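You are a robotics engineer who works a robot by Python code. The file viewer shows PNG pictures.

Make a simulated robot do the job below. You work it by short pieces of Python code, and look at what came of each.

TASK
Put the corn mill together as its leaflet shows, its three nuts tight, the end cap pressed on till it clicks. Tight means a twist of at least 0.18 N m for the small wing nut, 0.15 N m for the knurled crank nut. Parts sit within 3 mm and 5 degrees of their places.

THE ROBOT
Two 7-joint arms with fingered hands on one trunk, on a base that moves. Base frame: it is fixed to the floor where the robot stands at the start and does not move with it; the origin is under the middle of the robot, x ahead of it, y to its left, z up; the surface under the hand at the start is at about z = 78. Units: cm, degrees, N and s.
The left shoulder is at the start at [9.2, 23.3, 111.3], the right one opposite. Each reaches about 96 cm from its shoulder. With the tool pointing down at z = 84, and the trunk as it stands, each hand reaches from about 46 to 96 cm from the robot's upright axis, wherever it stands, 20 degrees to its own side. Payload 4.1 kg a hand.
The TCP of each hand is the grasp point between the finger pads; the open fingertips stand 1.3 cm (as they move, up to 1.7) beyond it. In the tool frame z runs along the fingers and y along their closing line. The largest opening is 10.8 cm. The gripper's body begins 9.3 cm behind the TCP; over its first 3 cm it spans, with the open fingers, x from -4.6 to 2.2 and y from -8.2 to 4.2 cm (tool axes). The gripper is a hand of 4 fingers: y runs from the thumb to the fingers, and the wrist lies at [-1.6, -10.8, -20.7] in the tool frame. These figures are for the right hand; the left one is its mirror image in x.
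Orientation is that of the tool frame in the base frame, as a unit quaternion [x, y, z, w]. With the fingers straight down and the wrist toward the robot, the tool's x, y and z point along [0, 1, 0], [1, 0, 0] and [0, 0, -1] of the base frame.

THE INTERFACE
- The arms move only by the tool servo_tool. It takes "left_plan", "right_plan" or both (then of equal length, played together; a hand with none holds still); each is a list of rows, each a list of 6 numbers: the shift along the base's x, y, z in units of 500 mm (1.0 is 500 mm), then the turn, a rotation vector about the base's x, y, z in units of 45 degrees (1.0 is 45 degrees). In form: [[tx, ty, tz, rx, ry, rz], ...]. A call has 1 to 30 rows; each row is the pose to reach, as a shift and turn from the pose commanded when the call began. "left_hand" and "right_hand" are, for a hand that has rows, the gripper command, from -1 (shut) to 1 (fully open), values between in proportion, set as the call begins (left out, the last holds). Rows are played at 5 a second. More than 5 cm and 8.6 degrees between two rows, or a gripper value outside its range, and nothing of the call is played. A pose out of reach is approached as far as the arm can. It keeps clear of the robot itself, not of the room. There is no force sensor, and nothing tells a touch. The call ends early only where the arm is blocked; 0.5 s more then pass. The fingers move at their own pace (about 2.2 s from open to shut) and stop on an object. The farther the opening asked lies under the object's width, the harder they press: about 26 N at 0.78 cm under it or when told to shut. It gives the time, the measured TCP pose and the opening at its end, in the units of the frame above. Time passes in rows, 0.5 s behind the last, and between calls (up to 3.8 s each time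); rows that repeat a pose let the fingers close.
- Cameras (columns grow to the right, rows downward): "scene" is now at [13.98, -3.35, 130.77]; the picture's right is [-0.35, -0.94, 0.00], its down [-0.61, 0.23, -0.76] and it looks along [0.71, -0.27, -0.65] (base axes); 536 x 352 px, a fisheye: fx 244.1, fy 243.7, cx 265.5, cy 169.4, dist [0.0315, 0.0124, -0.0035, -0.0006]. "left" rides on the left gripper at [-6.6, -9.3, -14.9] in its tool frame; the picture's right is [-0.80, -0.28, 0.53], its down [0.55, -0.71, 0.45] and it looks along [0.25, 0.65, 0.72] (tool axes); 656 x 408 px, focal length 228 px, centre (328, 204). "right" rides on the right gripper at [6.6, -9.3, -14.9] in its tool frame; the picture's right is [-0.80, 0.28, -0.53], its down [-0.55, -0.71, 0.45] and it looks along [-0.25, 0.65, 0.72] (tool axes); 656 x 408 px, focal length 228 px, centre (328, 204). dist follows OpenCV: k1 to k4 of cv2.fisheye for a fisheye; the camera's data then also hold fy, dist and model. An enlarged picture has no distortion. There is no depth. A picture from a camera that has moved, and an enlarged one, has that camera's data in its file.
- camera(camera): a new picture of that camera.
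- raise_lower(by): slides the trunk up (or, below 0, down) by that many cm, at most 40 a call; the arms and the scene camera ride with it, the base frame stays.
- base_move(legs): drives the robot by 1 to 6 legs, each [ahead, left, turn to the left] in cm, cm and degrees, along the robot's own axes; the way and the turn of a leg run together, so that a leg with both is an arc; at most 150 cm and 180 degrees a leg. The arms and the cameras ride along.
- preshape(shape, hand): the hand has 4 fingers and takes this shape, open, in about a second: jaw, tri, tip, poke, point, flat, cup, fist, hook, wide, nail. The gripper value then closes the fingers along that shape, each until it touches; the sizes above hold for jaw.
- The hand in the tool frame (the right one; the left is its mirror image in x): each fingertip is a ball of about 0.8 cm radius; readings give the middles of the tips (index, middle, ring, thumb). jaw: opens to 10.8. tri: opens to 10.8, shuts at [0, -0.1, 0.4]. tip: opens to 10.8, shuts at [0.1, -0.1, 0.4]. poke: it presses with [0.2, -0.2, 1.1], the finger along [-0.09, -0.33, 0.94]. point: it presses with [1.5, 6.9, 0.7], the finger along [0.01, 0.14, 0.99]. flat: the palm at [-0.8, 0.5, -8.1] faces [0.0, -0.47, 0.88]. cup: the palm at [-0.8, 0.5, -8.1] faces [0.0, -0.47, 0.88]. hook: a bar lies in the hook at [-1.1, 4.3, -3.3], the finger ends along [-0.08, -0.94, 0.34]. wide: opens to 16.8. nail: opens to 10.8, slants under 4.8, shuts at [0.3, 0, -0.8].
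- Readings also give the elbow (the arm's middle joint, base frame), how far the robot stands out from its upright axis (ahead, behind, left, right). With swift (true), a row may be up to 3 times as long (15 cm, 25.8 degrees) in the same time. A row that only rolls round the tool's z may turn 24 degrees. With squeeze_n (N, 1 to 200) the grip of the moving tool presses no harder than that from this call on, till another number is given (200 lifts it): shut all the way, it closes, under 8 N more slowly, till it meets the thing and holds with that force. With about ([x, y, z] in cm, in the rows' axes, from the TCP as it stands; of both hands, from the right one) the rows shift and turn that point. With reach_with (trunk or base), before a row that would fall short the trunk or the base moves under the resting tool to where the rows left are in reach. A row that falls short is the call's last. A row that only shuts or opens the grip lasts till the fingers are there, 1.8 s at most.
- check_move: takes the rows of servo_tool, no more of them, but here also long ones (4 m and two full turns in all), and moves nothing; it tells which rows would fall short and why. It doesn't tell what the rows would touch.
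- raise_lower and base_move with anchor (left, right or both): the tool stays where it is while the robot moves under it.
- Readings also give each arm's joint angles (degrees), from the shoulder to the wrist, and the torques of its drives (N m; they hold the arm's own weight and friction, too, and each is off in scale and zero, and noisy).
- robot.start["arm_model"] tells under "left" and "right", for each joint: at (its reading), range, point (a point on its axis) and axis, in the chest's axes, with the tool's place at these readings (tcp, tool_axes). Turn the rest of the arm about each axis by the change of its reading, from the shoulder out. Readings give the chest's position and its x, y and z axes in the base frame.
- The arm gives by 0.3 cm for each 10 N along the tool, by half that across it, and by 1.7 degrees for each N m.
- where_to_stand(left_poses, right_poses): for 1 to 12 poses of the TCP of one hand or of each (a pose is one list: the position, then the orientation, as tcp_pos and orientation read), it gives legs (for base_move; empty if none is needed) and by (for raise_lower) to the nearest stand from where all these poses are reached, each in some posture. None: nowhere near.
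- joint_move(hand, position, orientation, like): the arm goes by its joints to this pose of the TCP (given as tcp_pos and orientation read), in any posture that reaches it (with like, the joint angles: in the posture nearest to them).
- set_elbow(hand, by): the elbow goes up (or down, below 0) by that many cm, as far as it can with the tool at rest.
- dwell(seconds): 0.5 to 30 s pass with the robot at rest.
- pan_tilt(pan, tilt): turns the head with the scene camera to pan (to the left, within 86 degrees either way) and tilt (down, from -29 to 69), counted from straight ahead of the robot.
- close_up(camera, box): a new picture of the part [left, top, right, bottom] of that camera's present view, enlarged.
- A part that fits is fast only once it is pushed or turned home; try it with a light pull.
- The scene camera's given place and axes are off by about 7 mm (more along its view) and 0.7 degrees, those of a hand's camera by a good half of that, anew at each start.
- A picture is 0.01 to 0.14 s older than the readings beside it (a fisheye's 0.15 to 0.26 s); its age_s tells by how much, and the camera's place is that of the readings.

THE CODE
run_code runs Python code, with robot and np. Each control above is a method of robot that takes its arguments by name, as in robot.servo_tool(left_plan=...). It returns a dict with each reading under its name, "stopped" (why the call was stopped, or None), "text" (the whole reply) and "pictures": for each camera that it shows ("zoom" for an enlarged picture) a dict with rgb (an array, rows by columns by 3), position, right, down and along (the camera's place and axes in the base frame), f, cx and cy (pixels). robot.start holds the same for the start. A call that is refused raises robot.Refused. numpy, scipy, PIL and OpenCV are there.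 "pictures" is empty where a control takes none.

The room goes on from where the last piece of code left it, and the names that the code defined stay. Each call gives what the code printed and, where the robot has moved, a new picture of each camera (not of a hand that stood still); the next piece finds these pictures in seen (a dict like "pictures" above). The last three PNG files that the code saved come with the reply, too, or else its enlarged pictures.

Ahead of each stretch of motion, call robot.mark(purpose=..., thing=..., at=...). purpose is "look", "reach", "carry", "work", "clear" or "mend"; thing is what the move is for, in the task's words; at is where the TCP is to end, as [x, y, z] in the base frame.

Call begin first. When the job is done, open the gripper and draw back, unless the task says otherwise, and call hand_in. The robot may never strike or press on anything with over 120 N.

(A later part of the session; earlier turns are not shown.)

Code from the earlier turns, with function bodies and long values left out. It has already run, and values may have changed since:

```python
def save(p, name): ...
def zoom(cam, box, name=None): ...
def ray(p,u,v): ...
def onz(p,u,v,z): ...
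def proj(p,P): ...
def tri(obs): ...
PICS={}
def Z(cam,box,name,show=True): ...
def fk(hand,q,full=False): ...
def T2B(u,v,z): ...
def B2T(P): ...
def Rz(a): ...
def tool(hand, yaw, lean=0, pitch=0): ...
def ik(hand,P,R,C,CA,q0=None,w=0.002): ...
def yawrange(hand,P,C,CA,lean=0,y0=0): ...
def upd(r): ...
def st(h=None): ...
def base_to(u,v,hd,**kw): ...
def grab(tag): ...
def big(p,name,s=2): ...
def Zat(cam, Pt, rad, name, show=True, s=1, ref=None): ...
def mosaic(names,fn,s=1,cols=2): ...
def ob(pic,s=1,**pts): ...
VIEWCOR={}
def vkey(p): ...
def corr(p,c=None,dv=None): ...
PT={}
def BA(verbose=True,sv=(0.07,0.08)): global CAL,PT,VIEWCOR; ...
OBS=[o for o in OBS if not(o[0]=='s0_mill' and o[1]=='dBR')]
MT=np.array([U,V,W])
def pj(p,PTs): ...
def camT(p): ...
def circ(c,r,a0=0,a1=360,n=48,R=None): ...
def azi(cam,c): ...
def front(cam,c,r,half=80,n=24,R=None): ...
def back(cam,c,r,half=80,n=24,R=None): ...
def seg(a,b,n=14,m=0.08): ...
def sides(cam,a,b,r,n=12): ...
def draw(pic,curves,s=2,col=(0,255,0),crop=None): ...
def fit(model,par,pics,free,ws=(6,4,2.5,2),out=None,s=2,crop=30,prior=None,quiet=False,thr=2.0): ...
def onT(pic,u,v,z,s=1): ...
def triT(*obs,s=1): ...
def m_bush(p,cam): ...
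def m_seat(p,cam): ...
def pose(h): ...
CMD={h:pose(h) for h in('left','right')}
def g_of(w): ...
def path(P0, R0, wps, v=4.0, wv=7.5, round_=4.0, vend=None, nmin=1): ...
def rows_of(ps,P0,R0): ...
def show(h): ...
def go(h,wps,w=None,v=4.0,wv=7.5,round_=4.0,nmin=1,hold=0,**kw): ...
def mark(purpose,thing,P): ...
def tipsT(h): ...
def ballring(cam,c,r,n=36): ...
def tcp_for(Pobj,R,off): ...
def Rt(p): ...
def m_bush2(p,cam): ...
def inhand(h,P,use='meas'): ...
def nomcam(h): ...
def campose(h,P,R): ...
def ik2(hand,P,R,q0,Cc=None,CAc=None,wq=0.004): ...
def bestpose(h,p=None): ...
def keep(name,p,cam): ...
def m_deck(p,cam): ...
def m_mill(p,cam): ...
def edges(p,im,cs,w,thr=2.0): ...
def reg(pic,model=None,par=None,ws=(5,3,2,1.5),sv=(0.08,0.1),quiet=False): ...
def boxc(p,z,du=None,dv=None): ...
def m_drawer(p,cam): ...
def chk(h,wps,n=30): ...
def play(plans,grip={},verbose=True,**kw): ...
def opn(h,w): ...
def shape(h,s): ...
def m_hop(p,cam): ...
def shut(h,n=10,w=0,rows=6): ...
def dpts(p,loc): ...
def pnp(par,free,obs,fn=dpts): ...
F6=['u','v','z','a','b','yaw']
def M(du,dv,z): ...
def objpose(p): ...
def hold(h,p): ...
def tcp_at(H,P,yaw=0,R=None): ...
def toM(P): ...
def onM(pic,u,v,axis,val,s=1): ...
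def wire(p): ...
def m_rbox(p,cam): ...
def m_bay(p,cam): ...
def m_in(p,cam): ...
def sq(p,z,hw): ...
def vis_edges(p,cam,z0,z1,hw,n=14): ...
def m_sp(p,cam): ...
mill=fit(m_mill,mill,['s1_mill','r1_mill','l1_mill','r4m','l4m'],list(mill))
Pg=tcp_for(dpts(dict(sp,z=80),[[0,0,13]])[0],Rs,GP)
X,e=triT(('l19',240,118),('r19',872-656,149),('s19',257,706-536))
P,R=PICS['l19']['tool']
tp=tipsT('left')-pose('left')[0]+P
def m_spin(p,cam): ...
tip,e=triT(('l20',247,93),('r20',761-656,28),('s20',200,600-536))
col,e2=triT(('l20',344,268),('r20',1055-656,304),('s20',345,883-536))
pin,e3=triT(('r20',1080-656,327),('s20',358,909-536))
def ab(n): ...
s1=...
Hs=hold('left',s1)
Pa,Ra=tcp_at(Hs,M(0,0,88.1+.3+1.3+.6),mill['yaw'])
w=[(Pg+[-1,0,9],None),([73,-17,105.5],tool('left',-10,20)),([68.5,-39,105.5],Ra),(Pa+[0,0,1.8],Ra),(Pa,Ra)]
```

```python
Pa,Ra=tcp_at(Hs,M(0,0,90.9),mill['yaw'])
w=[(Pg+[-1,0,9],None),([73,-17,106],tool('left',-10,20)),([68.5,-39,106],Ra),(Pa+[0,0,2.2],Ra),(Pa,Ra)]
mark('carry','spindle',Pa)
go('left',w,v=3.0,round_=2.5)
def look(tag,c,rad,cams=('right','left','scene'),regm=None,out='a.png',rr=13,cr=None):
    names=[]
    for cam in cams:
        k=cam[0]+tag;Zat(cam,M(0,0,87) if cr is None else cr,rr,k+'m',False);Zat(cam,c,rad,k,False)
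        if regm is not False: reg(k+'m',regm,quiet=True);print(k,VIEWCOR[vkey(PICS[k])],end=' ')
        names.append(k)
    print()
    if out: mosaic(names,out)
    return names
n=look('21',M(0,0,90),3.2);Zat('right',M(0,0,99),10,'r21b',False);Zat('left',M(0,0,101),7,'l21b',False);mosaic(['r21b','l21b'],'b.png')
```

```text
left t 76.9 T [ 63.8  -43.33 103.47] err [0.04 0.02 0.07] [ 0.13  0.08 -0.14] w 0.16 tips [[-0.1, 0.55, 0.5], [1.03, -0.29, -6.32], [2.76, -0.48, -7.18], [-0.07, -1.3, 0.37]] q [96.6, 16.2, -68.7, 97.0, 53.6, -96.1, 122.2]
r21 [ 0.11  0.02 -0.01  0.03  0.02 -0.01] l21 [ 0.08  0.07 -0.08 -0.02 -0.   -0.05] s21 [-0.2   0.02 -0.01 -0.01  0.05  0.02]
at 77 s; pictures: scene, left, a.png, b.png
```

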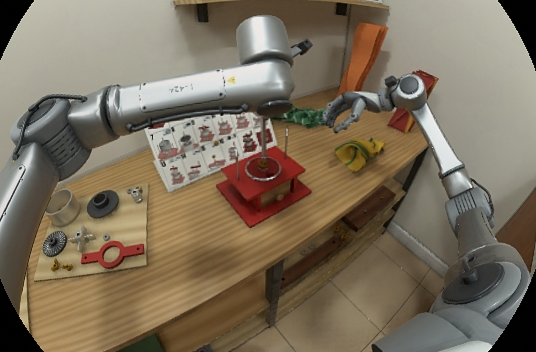

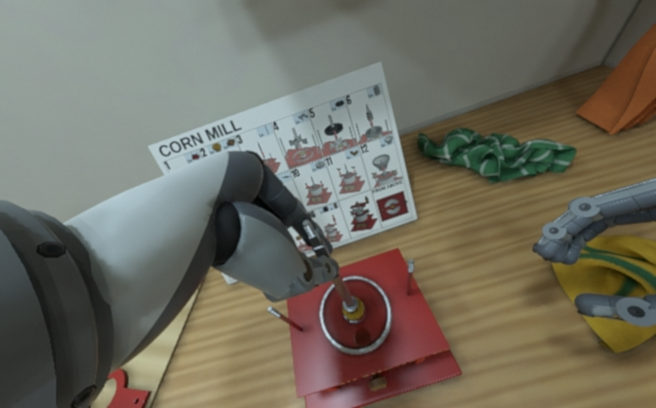

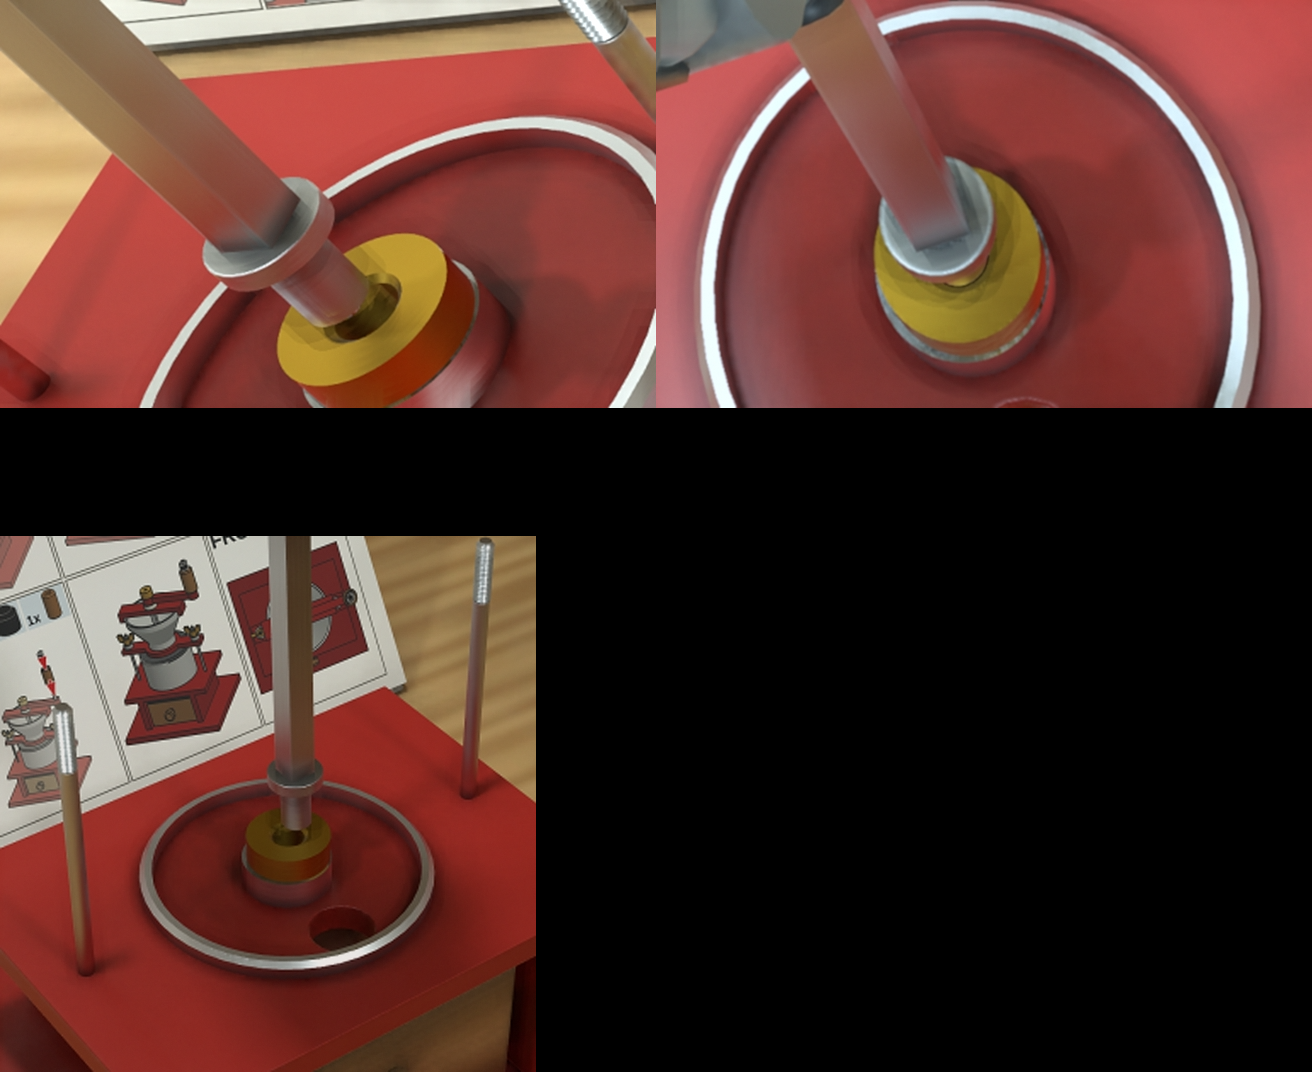

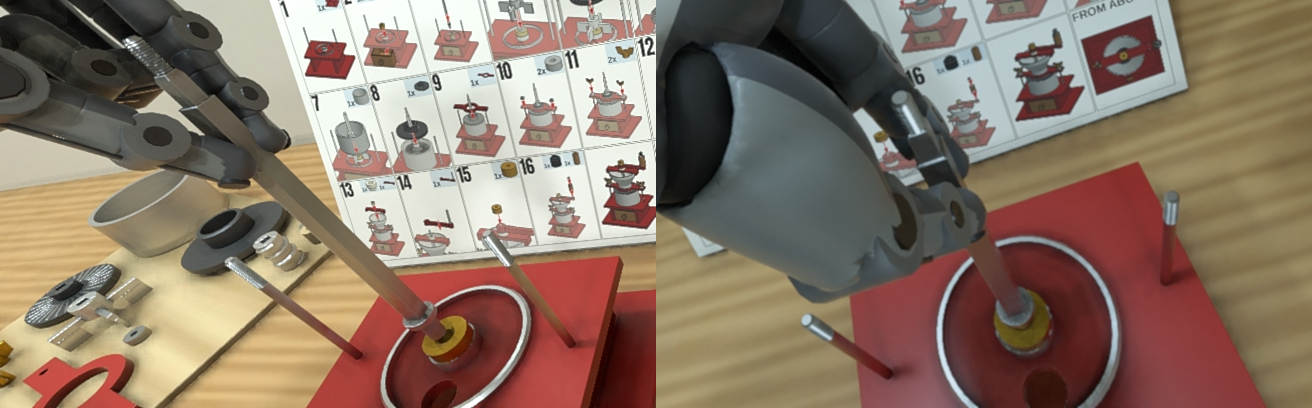

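```python
def m_spin(p,cam):
    hw=.45;A=dpts(p,[[i*hw,j*hw,p.get('lo',.6)] for i,j in((-1,1),(-1,-1),(1,-1),(1,1))]);B=dpts(p,[[i*hw,j*hw,p.get('hi',10.5)] for i,j in((-1,1),(-1,-1),(1,-1),(1,1))])
    c=A.mean(0);far=p['_c'].setdefault(tuple(cam.round(1)),np.argmax(((A-c)[:,:2]*(c-cam)[:2]).sum(1)))
    o=[seg(A[i],B[i],24) for i in range(4) if i!=far]
    if p.get('collar',1): o+=[front(cam,dpts(p,[[0,0,0]])[0],p.get('Rc',.85),110,R=Rt(p)),front(cam,dpts(p,[[0,0,-p.get('hc',.3)]])[0],p.get('Rc',.85),80,R=Rt(p))]
    if p.get('pin',0) and cam[2]<115 or p.get('pin',0) and cam[0]<30: o+=sides(cam,dpts(p,[[0,0,-1.1]])[0],dpts(p,[[0,0,-p['pin']]])[0],p['rp'],6)+[front(cam,dpts(p,[[0,0,-p['pin']]])[0],p['rp']-.04,70,12,R=Rt(p))]
    o+=sides(cam,dpts(p,[[0,0,15.8]])[0],dpts(p,[[0,0,16.9]])[0],.27,8)
    return o
col,e=triT(('r21',265,226),('l21',937-656,213),('s21',296,772-536));tip,e2=triT(('r21b',128,42),('l21b',901-656,97));print(col,e,tip,e2)
s2=fit(m_spin,dict(u=col[0],v=col[1],z=col[2],yaw=1,Rc=.88,hc=.35,pin=1.9,rp=.47,_c={},**ab(tip-col)),['r21','s21','l21','r21b'],F6+['Rc','hc','pin','rp'],ws=(6,4,3,2),out='a.png',s=1)
b2=fit(m_bush2,dict(u=mill['u'],v=mill['v'],z=88.12,a=0,b=0),['r21','l21','s21'],['u','v','z'],ws=(6,4,2))
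print('pin end - bush',dpts(s2,[[0,0,-s2['pin']]])[0]-[b2['u'],b2['v'],b2['z']])
```

```text
[ 63.41 -43.71  90.81] [0.02, 0.05, 0.04] [ 63.62 -43.54 107.97] [0.07, 0.07]
{'u': 63.38, 'v': -43.71, 'z': 90.83, 'a': -0.87, 'b': 1.12, 'yaw': 1.53, 'Rc': 0.9, 'hc': 0.39, 'pin': 2.06, 'rp': 0.5} med px 0.28
{'u': 63.61, 'v': -43.6, 'z': 88.15} med px 0.24
pin end - bush [-0.27 -0.14  0.62]
at 77 s; pictures: a.png
```

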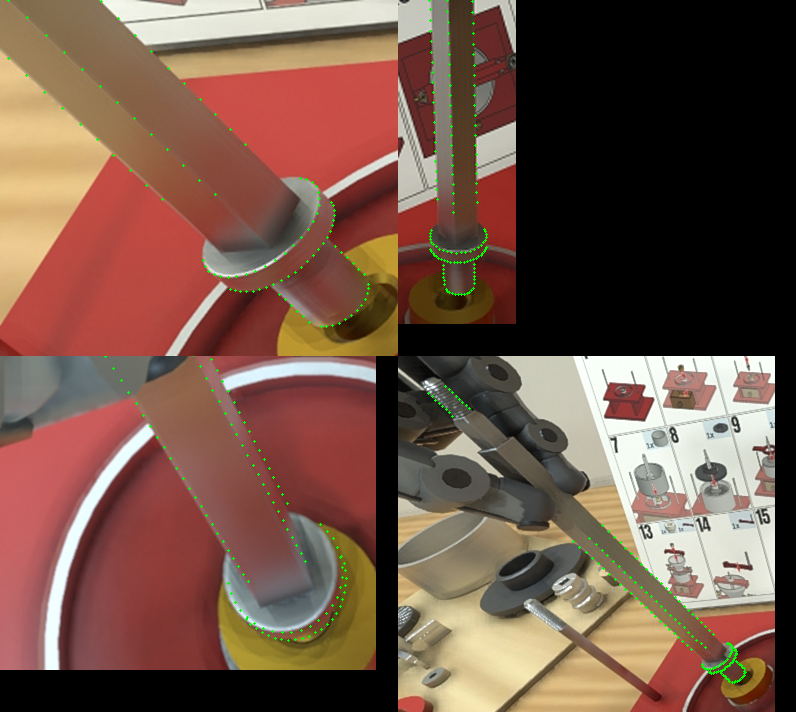

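```python
P0=CMD['left'][0].copy()
mark('carry','spindle',P0+[0,0,-2.3])
go('left',[(P0+[.26,.14,-.2],None),(P0+[.26,.14,-1.25],None)],v=.5,round_=.1)
n=look('22',M(0,0,89.5),3.2,('right','scene'),out=None)
s3=fit(m_spin,dict(s2,u=63.63,v=-43.58,z=89.6,pin=0,_c={}),n,F6,ws=(6,4,3,2),out='a.png',s=1,crop=100)
```

```text
left t 78.4 T [ 63.98 -43.28 102.26] err [-0.03 -0.07  0.11] [ 0.13  0.08 -0.14] w 0.16 tips [[-0.1, 0.55, 0.5], [1.03, -0.29, -6.32], [2.76, -0.48, -7.18], [-0.07, -1.3, 0.37]] q [96.1, 16.5, -70.0, 97.3, 53.1, -94.9, 122.9]
r22 [ 0.11  0.02 -0.01  0.03  0.02 -0.01] s22 [-0.29  0.02 -0.01 -0.01  0.13  0.04] 
{'u': 63.68, 'v': -43.6, 'z': 89.57, 'a': -0.88, 'b': 1.05, 'yaw': 0.8} med px 0.26
at 78 s; pictures: scene, left, a.png
```

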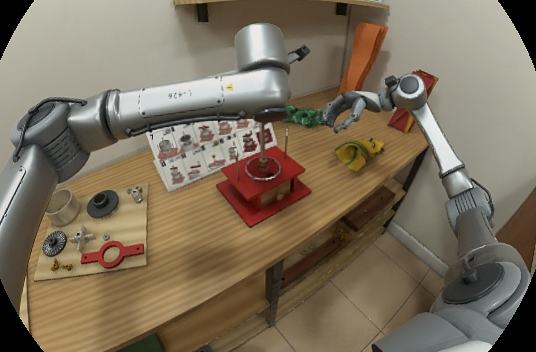

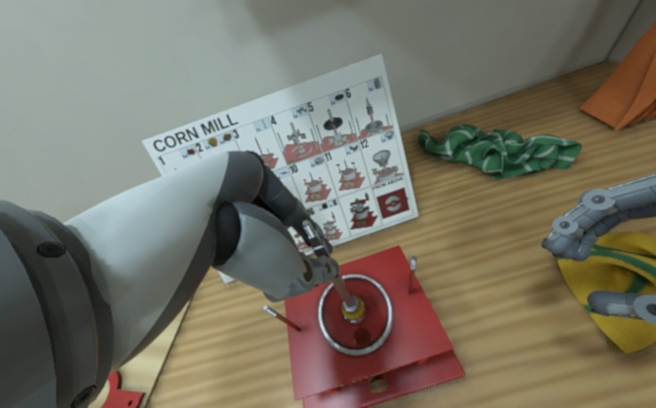

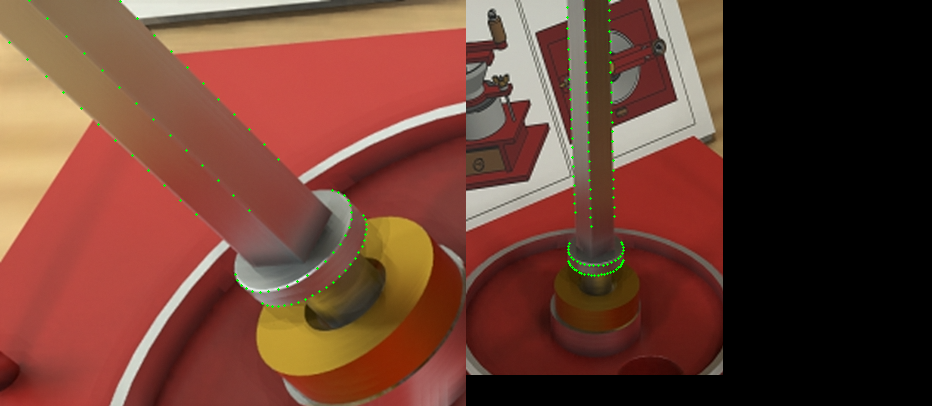

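```python
Hs=hold('left',s3)
w=[tcp_at(Hs,[63.62,-43.59,z],mill['yaw']-y) for z,y in((89.1,11),(88.7,22),(88.55,33),(88.45,45))]
chk('left',w)
mark('carry','spindle',w[-1][0])
go('left',w,v=1,wv=8,round_=.1)
n=look('23',M(0,0,89.5),3.2,('right','scene'),out=None);Zat('right',M(0,0,99),10,'r23b',False)
s4=fit(m_spin,dict(s3,u=63.62,v=-43.59,z=88.55,a=0,b=0,yaw=-44,_c={}),n+['r23b'],F6,ws=(6,4,3,2),out='a.png',s=1,crop=100)
```

```text
4 rows: every row is in reach
left t 80.6 T [ 63.89 -43.62 101.21] err [ 0.06 -0.09  0.17] [ 0.11 -0.11  0.01] w 0.2 tips [[-0.1, 0.55, 0.5], [1.03, -0.29, -6.32], [2.76, -0.48, -7.18], [0.04, -1.23, 0.28]] q [90.0, 25.0, -67.2, 98.2, 61.5, -64.3, 77.1]
r23 [ 0.11  0.03 -0.02  0.04  0.02 -0.  ] s23 [-0.23  0.01 -0.   -0.01  0.06  0.04] 
{'u': 63.64, 'v': -43.55, 'z': 88.53, 'a': -0.04, 'b': 0.38, 'yaw': -44.02} med px 0.24
at 81 s; pictures: scene, left, a.png
```

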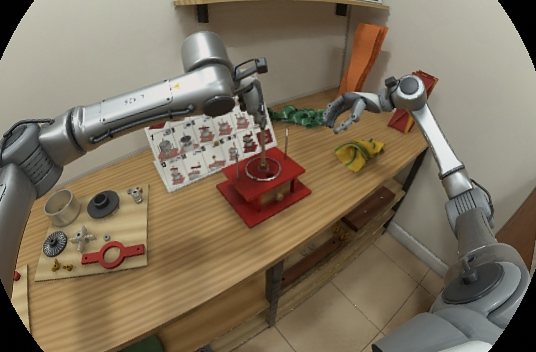

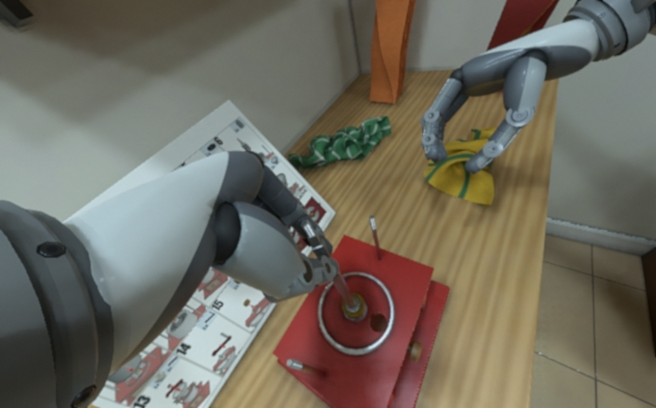

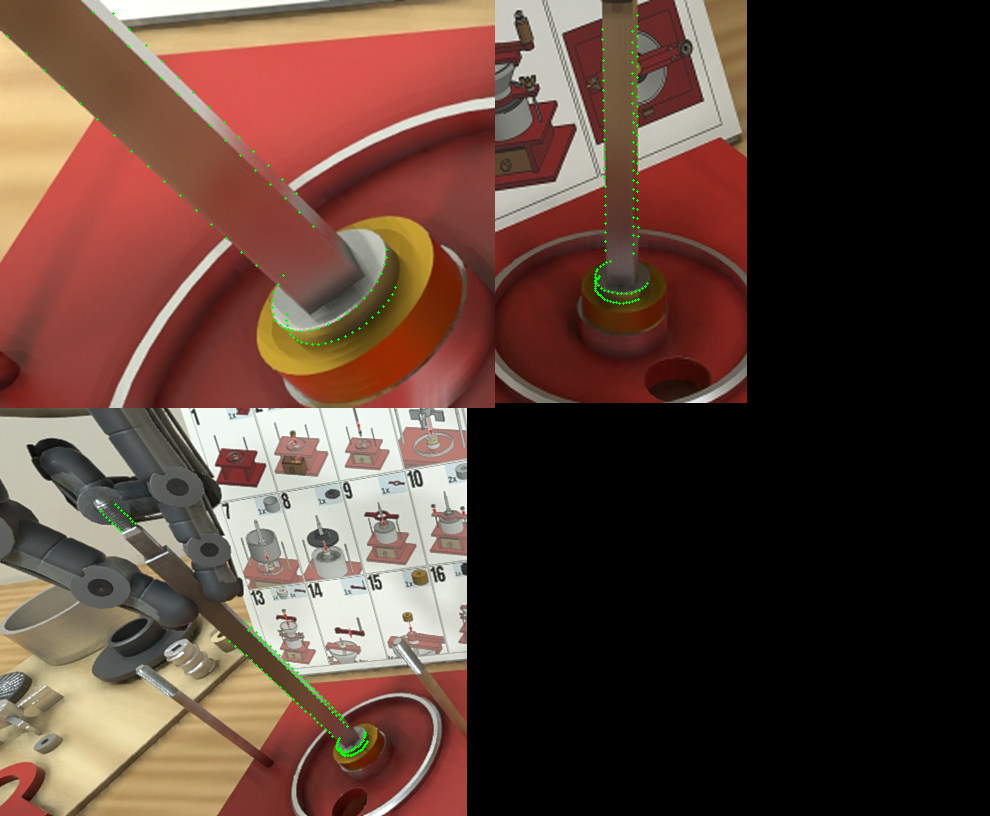

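```python
def sqr(p,hw,z=0,n=7):
    K=dpts(p,[[i*hw,j*hw,z] for i,j in((-1,1),(-1,-1),(1,-1),(1,1))]);return [seg(K[i],K[(i+1)%4],n,.15) for i in range(4)]
def ring(p,r,z=0,**k): return circ(dpts(p,[[0,0,z]])[0],r,R=Rt(p),**k)
def fr(p,cam,r,z=0,half=80,n=24):
    c=dpts(p,[[0,0,z]])[0];R=Rt(p);d=R.T@(cam-c);a=np.degrees(np.arctan2(d[1],d[0]));return circ(c,r,a-half,a+half,n,R)
def bk(p,cam,r,z=0,half=80,n=24):
    c=dpts(p,[[0,0,z]])[0];R=Rt(p);d=R.T@(cam-c);a=np.degrees(np.arctan2(d[1],d[0]))+180;return circ(c,r,a-half,a+half,n,R)
def m_sweep(p,cam):
    o=[ring(p,p['R'])]+sqr(p,p['hw'])
    for k in range(4):
        for s in(1,-1): o.append(dpts(p,seg([1.7,s*p['t'],-p['hb']],[p['L'],s*p['t'],-p['hb']],8)@Rz(90*k).T))
        o.append(dpts(p,seg([p['L'],-p['t'],-p['hb']],[p['L'],p['t'],-p['hb']],3,.25)@Rz(90*k).T))
    return o
P=PT['sweep'];sw=fit(m_sweep,dict(u=P[0],v=P[1],z=P[2],yaw=-16.5,R=1.27,hw=.48,t=.25,hb=1.2,L=4.1),['l2_b','l0_b1','r0_b1','s0_b4','l1_b1'],['u','v','z','yaw','R','hw','t','hb','L'],out='a.png',s=1)
def m_lb(p,cam): return [ring(p,p['R'],n=36),ring(p,p['R2'],-p['h'],n=72),fr(p,cam,p['R2'],-p['H'],60),fr(p,cam,p['R'],-p['h']+.0,60,12)]+sqr(p,p['hw'])
P=PT['lburr'];lb=fit(m_lb,dict(u=P[0],v=P[1],z=P[2],yaw=-16.5,R=1.3,hw=.48,R2=4.1,h=1.2,H=2.0),['l2_b','l0_b1','r0_b1','s0_b1','l1_b1'],['u','v','z','yaw','R','hw','R2','h','H'],out='b.png',s=1,ws=(8,5,3,2))
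def m_au(p,cam): return [ring(p,p['R'],n=36)]+sqr(p,p['hw'])
P=PT['auger'];au=fit(m_au,dict(u=P[0],v=P[1],z=P[2],yaw=-16.5,R=1.27,hw=.48),['l18b','l1_sp','r0_sp','s0_b3','l20'],['u','v','z','yaw','R','hw'])
Zat('right',pose('left')[0]+[0,0,6],12,'r23h',False);Zat('scene',pose('left')[0]+[0,0,6],12,'s23h',False);mosaic(['r23h','s23h'],'c.png',s=2,cols=1)
```

```text
{'u': 73.92, 'v': 10.42, 'z': 81.73, 'yaw': -16.6, 'R': 1.3, 'hw': 0.48, 't': 0.27, 'hb': 1.13, 'L': 4.17} med px 0.26
{'u': 77.56, 'v': 20.57, 'z': 80.39, 'yaw': -16.51, 'R': 1.29, 'hw': 0.47, 'R2': 4.39, 'h': 1.11, 'H': 1.96} med px 0.26
{'u': 80.02, 'v': -9.29, 'z': 82.54, 'yaw': -23.33, 'R': 1.2, 'hw': 0.49} med px 0.49
at 81 s; pictures: a.png, b.png
```

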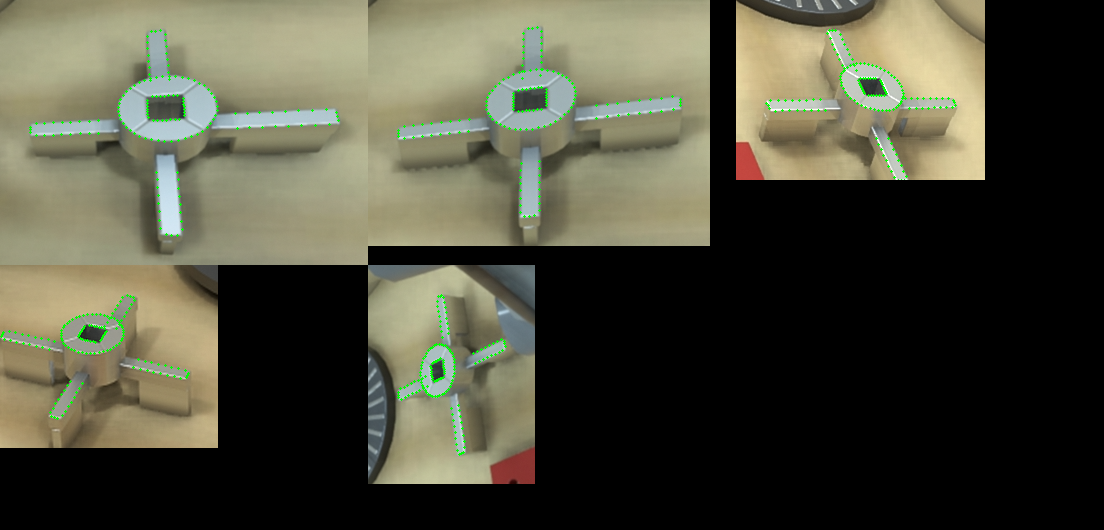

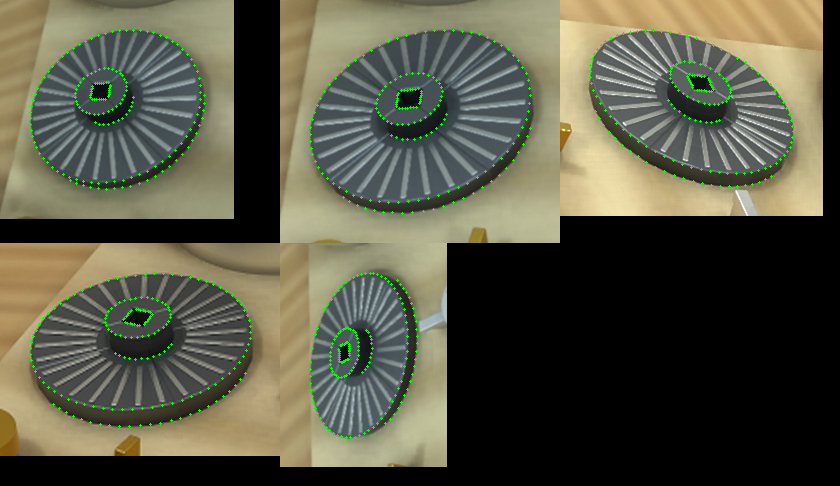

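View /workdir/runs/start0/c.png

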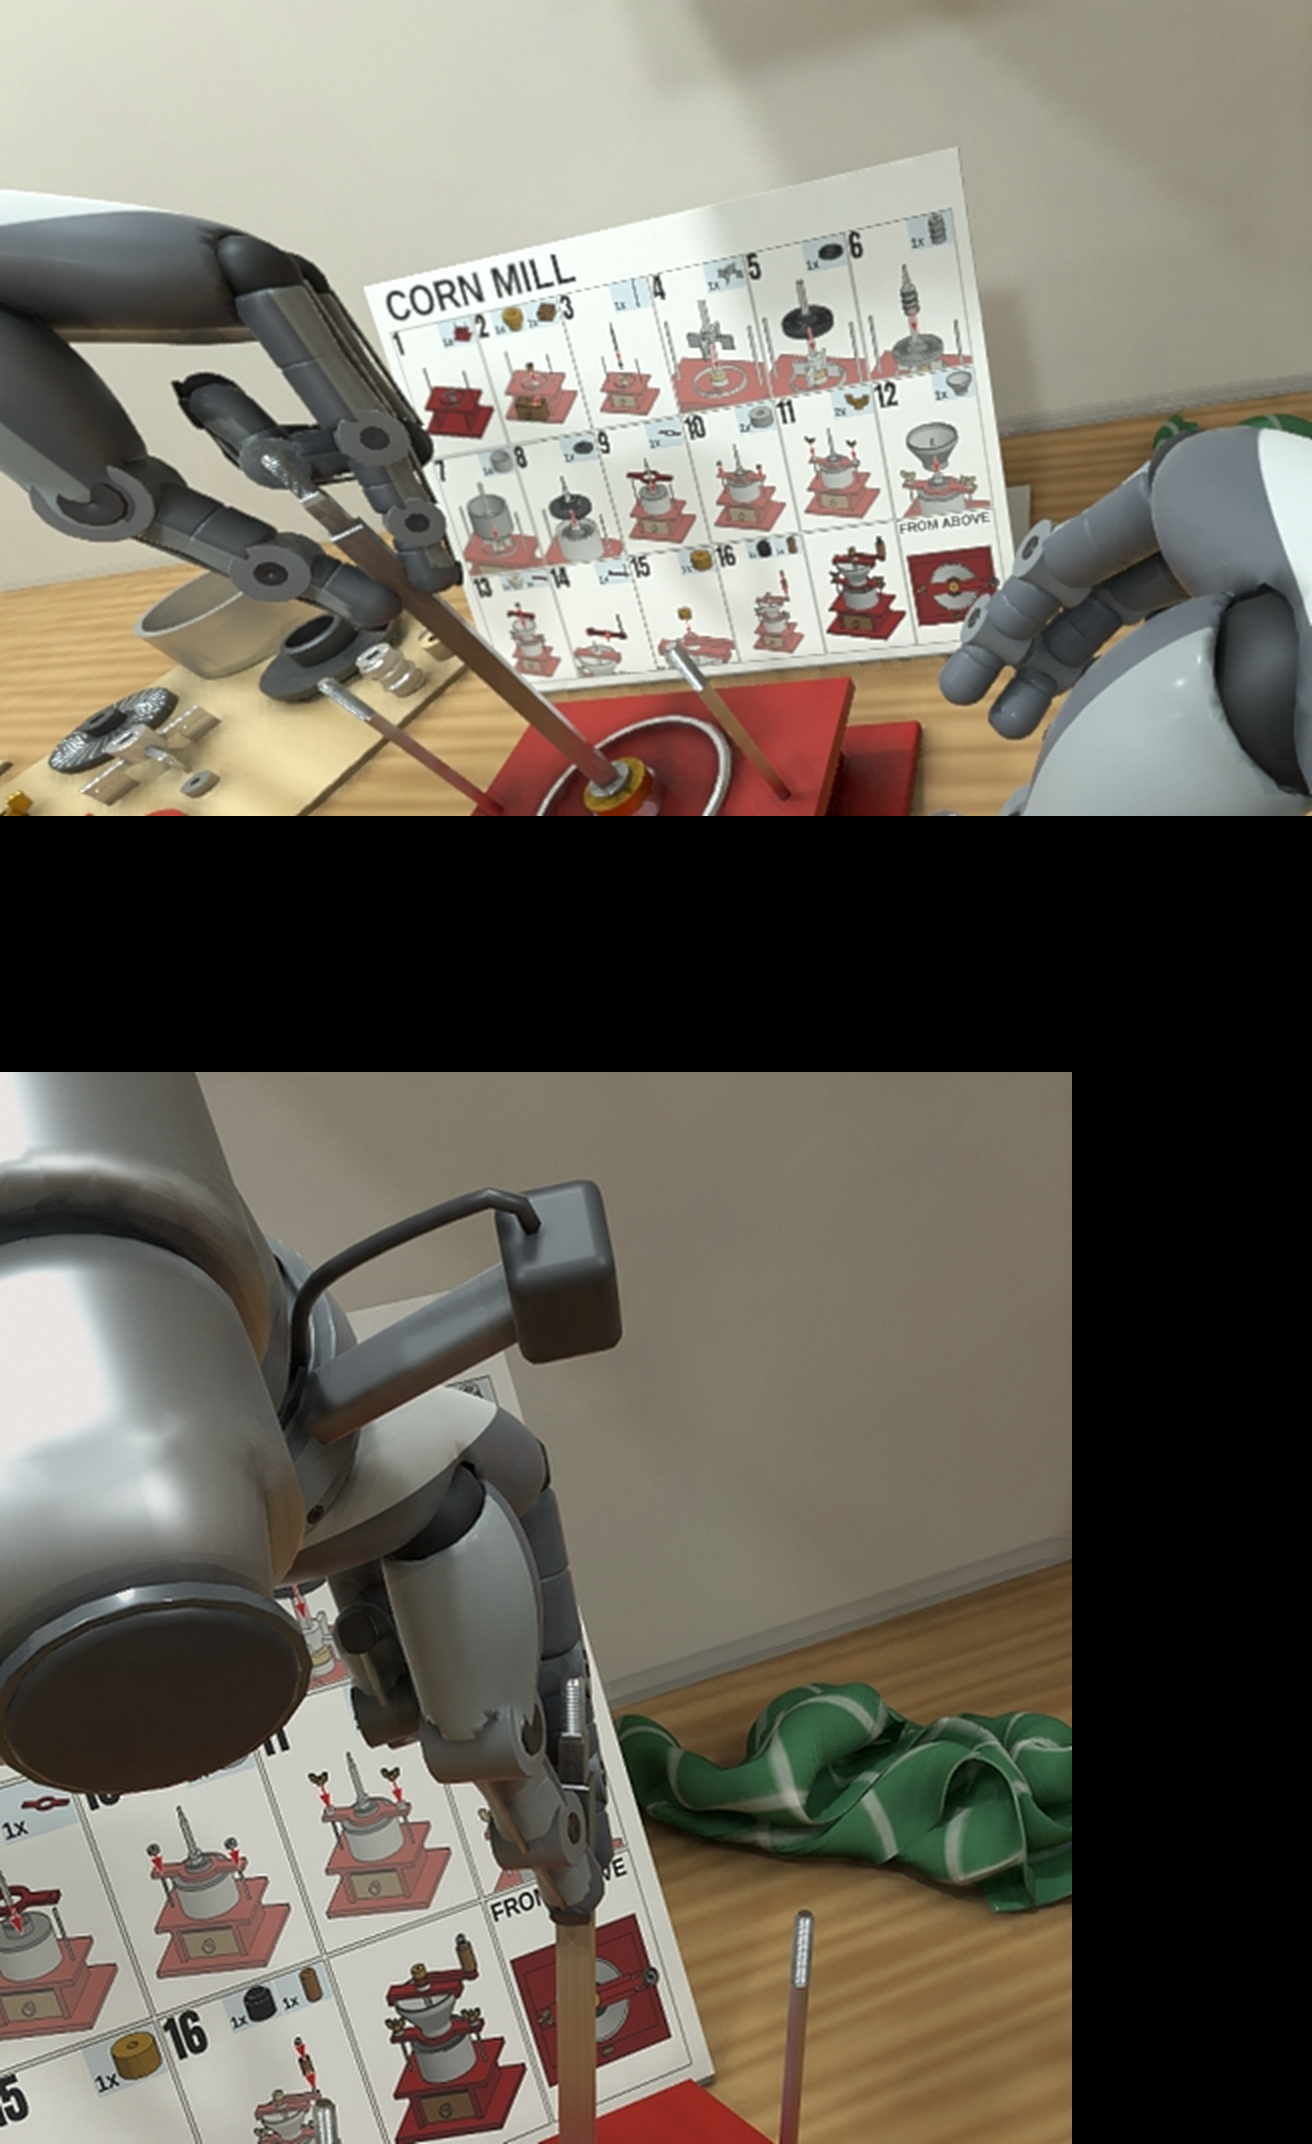

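```python
def ontool(pic,u,v,x,h='left',s=1):
    P,R=pose(h);o,d=ray(corr(pic),u/s,v/s);o=R.T@(o-P@MT);d=R.T@d;return o+d*(x-o[0])/d[0]
for k,(uv,x) in dict(tIP=((267,572),-.9),tMCP=((90,503),-1),iDIP=((412,523),-.9),iPIP=((372,437),-1.3),iMCP=((245,262),-1.5),palm=((130,340),-1.5)).items(): print(k,ontool('r23h',*uv,x,s=2))
print(inhand('left',triT(('r23h',267,572),('s23h',574,1828-1072),s=2)[0]),inhand('left',triT(('r23h',90,503),('s23h',532,1735-1072),s=2)[0]))
LEAN=28
Rw=tool('left',sw['yaw']-45,LEAN);GP=np.array([0.0,-0.2,0.35]);Pw=tcp_for([sw['u'],sw['v'],sw['z']-0.65],Rw,GP)
P0,R0=CMD['left'];upz=-MT@R0[:,2]
w=[(P0+7*upz,None),([68,-22,104],tool('left',-52,24)),(Pw+[0,0,9],Rw),(Pw+[0,0,3],Rw)]
Rm=tool('left',-89,LEAN)
chk('left',w+[(Pw,Rw),(Pw+[0,0,12],Rw),([67,-20,109],tool('left',-75,LEAN)),(M(0,0,109),Rm),(M(0,0,90),Rm)])
```

```text
tIP [-0.9  -2.33 -1.74]
tMCP [-1.   -3.76 -5.18]
iDIP [-0.9   1.37 -0.95]
iPIP [-1.3   2.31 -3.53]
iMCP [-1.5   3.09 -8.55]
palm [-1.5  -0.22 -7.92]
[-0.87 -2.35 -1.73] [-1.19 -3.74 -5.08]
21 rows: every row is in reach
at 81 s; pictures: scene
```

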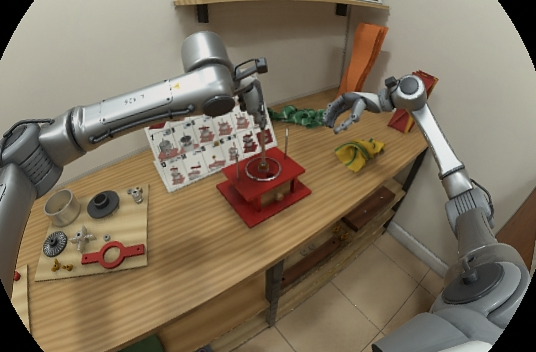

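```python
mark('clear','spindle',w[0][0])
opn('left',4.4)
mark('reach','sweeper',Pw)
go('left',w)
Zat('left',[sw['u'],sw['v'],sw['z']],5,'l24',False)
sw2=fit(m_sweep,sw,['l24'],['u','v','yaw'],ws=(12,8,4,2),out='b.png',s=1,crop=100)
n=look('24s',M(0,0,103),4,('right','scene'),out='a.png')
```

```text
left t 82.4 T [ 63.89 -43.61 101.2 ] err [ 0.06 -0.08  0.16] [ 0.11 -0.11  0.01] w 4.38 tips [[0.03, 2.93, 0.5], [0.96, -0.38, -5.14], [2.74, -0.75, -5.99], [0.28, -3.08, 0.27]] q [90.0, 25.0, -67.2, 98.2, 61.5, -64.3, 77.2]
left t 87.2 T [74.15 10.4  84.54] err [-0.01  0.08  0.15] [ 0.28  0.06 -0.11] w 4.37 tips [[0.03, 2.93, 0.5], [0.96, -0.38, -5.14], [2.74, -0.75, -5.99], [0.23, -2.98, 0.27]] q [46.2, 74.6, -42.7, 94.3, 121.6, -65.1, -18.3]
{'u': 73.72, 'v': 10.24, 'yaw': -16.88} med px 0.71
r24s [ 0.1   0.04 -0.01 -0.01 -0.06 -0.07] s24s [-0.2   0.01  0.01 -0.    0.04  0.02]
at 87 s; pictures: scene, left, b.png, a.png
```

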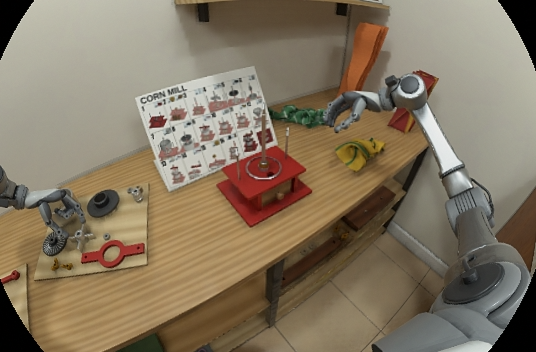

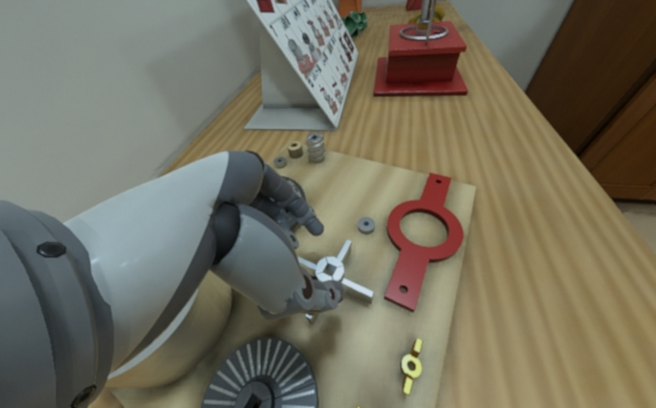

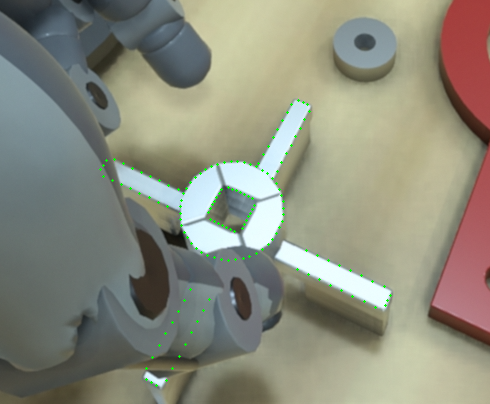

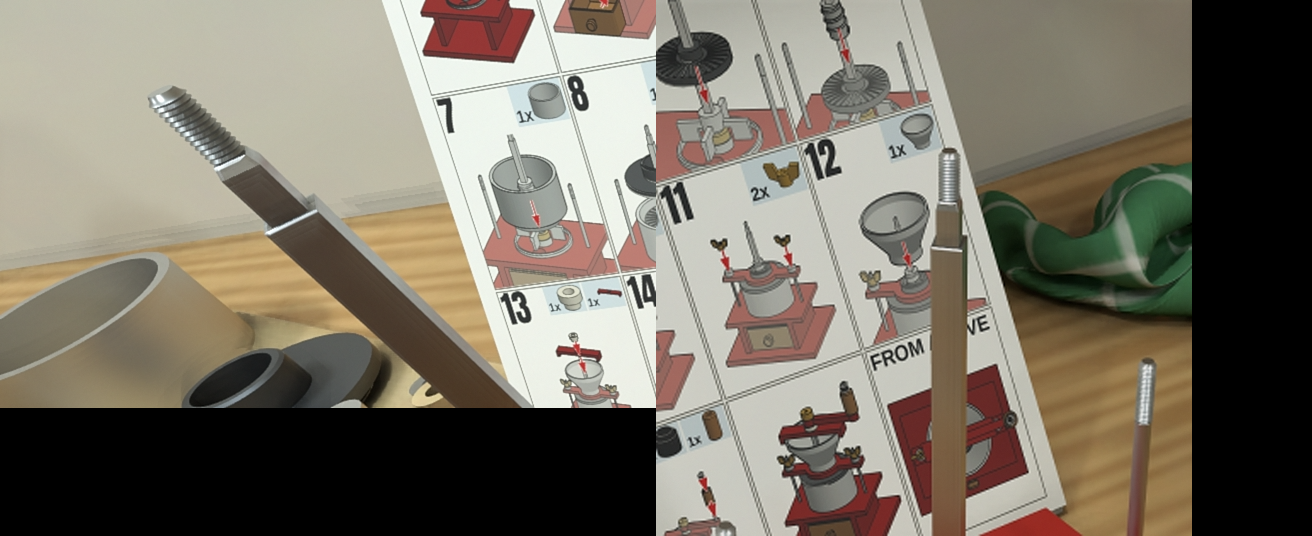

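```python
Z('left',[260,120,480,300],'l24a',False);big(PICS['l24a'],'a.png');Z('left',[230,255,450,408],'l24b',False);big(PICS['l24b'],'b.png');Z('left',[310,0,480,135],'l24c',False);big(PICS['l24c'],'c.png')
```

```text
at 87 s; pictures: a.png, b.png, c.png
```

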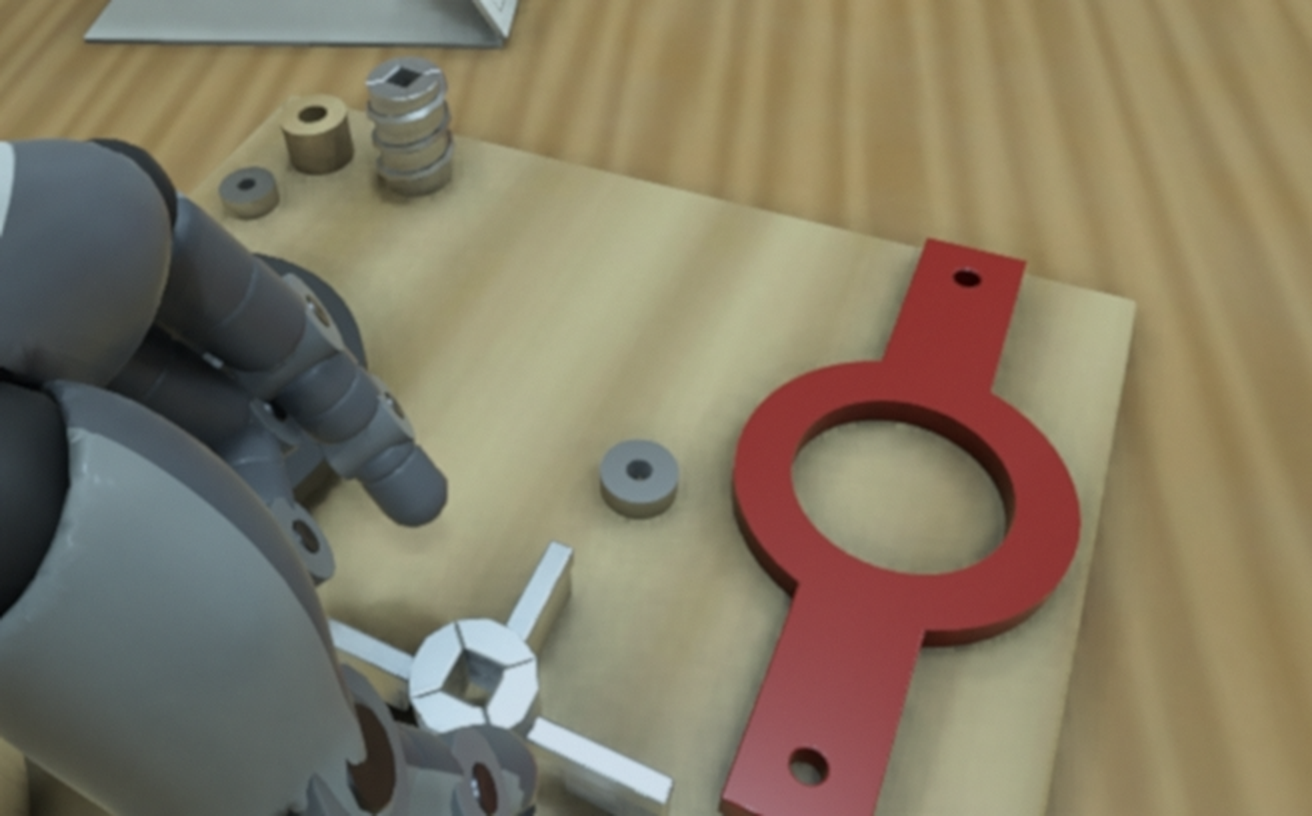

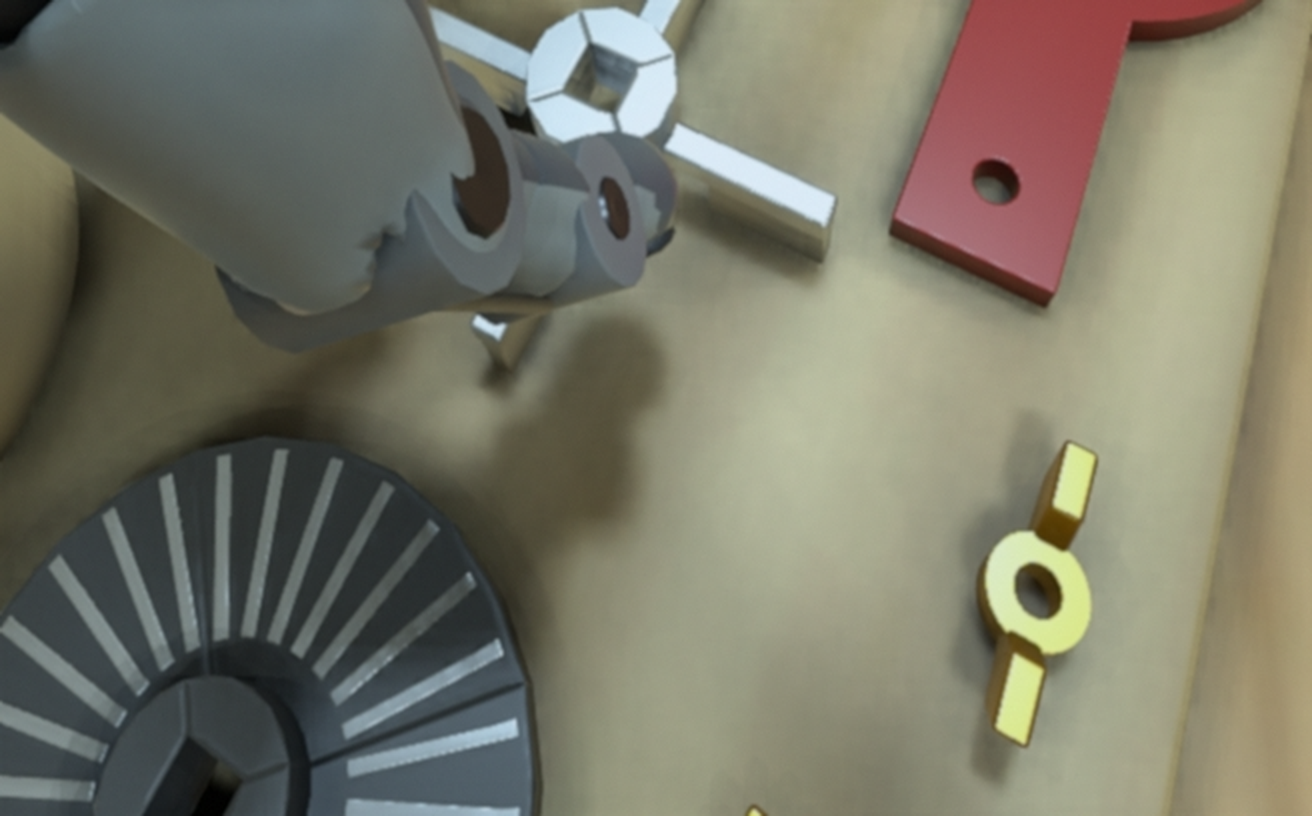

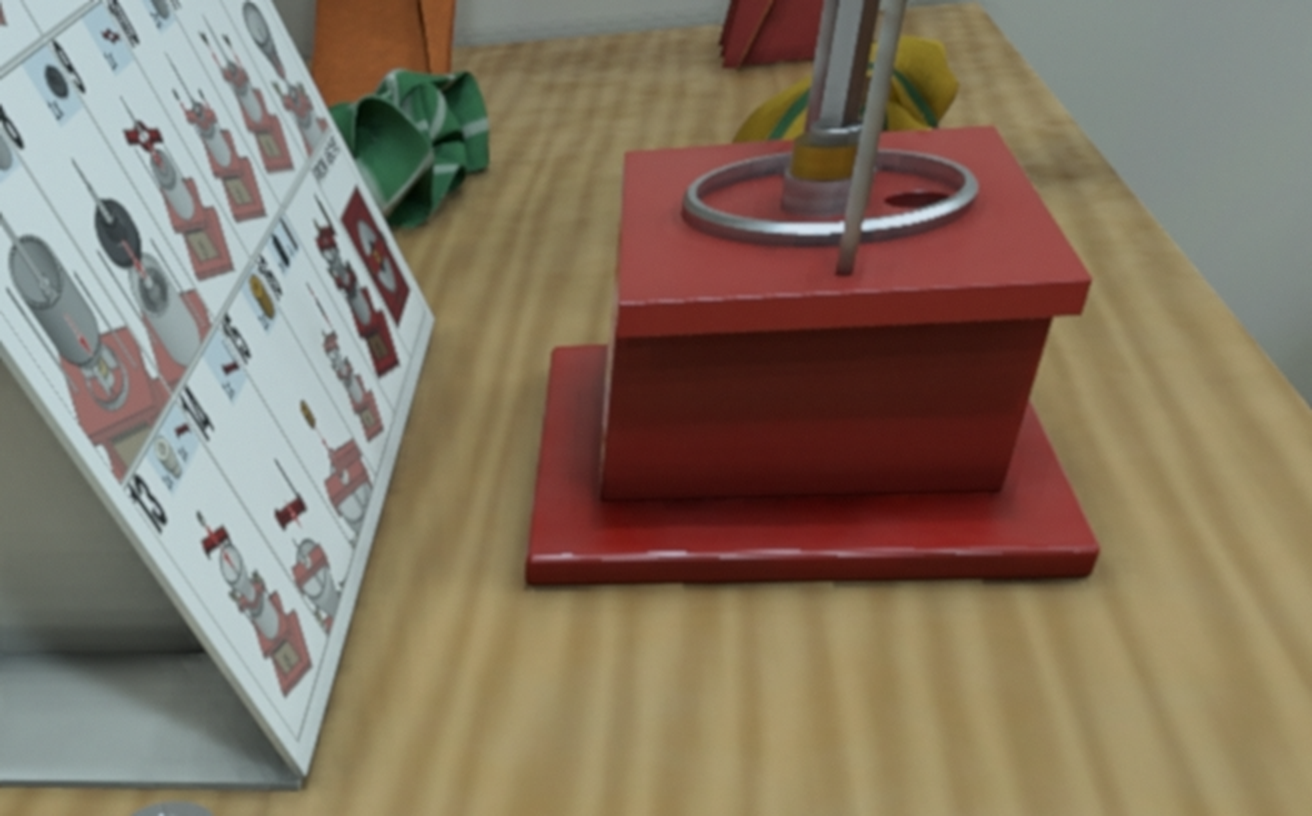

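```python
ob('l24a',2,sp2=(246,184),auger=(404,77),sp1=(638,469),clR=(967,278),clL=(808,766),sweep=(474,678))
ob('l24b',2,sweep=(601,77),clL=(996,181),wnB=(1038,591))
ob('l24c',2,dBL=(617,305),dFL=(1089,280),dBR=(624,153),dFR=(994,127),lfBL=(307,775),lfBR=(434,316))
OBS=[o for o in OBS if not(o[0]=='l0a' and o[1] in('drFL','drFR'))]
BA(False);print(VIEWCOR[vkey(PICS['l24a'])]);print({k:PT[k] for k in('seat','auger','sweep','lburr','sp2','sp1','wnA','wnB','clL','clR')})
mill=fit(m_mill,mill,['s1_mill','r1_mill','l1_mill','r4m','l4m'],list(mill))
P=PT['sweep'];sw=fit(m_sweep,dict(sw,u=P[0],v=P[1],z=P[2]-.05),['l2_b','l0_b1','r0_b1','s0_b4','l24'],['u','v','z','yaw'])
P=PT['lburr'];lb=fit(m_lb,dict(lb,u=P[0]+.09,v=P[1]+.06,z=P[2]-.13),['l2_b','l0_b1','r0_b1','s0_b1','l24b'],['u','v','z','yaw'])
print('tool by pictures',PICS['l24a']['tool'][0]+B2T(np.array([PICS['l24a'][k] for k in('right','down','along')]).T@VIEWCOR[vkey(PICS['l24a'])][:3]),'cmd',CMD['left'][0])
```

```text
rms px 0.59 worst [('s0_mill', 'dBL', array([ 2.7, -1.6])), ('r0_mill', 'lfN', array([ 2.4, -0.4])), ('s0_mill', 'lfN', array([-0.9,  2.1])), ('s0_mill', 'dFL', array([ 2. , -0.9]))]
scene [ 0.02  0.13  0.96 -0.32 -0.46 -0.67] +- [0.1  0.15 0.11 0.11 0.09 0.08]
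left [ 0.55 -0.32 -0.42  0.17  0.22  0.18] +- [0.08 0.1  0.09 0.08 0.09 0.07]
right [ 0.07 -0.19  0.32  0.04  0.27  0.18] +- [0.11 0.11 0.11 0.1  0.09 0.08]
[-0.04 -0.03  0.    0.05  0.    0.  ]
{'seat': array([ 63.5 , -43.44,  87.37]), 'auger': array([79.87, -9.24, 82.64]), 'sweep': array([73.72, 10.42, 81.92]), 'lburr': array([77.26, 20.49, 80.67]), 'sp2': array([85.52, -7.29, 79.43]), 'sp1': array([71.03,  3.11, 79.44]), 'wnA': array([68.62, 20.16, 79.74]), 'wnB': array([66.47, 16.07, 79.78]), 'clL': array([66.95, 10.17, 79.51]), 'clR': array([62.42, -4.78, 79.55])}
{'u': 63.51, 'v': -43.49, 'z': 87.27, 'z2': 86.91, 'zd': 86.29, 'R': 1.52, 'r': 0.98, 'r2': 4.48, 'yaw': 0.97, 'a_': 9.5, 'b_': 6.99, 'sd': 7.82, 'sr': 0.27} med px 0.26
{'u': 73.74, 'v': 10.41, 'z': 81.87, 'yaw': -16.62} med px 0.28
{'u': 77.36, 'v': 20.55, 'z': 80.53, 'yaw': -17.84} med px 0.26
tool by pictures [74.24 10.33 84.54] cmd [74.16 10.32 84.39]
at 87 s; pictures: none, as the robot has not moved
```

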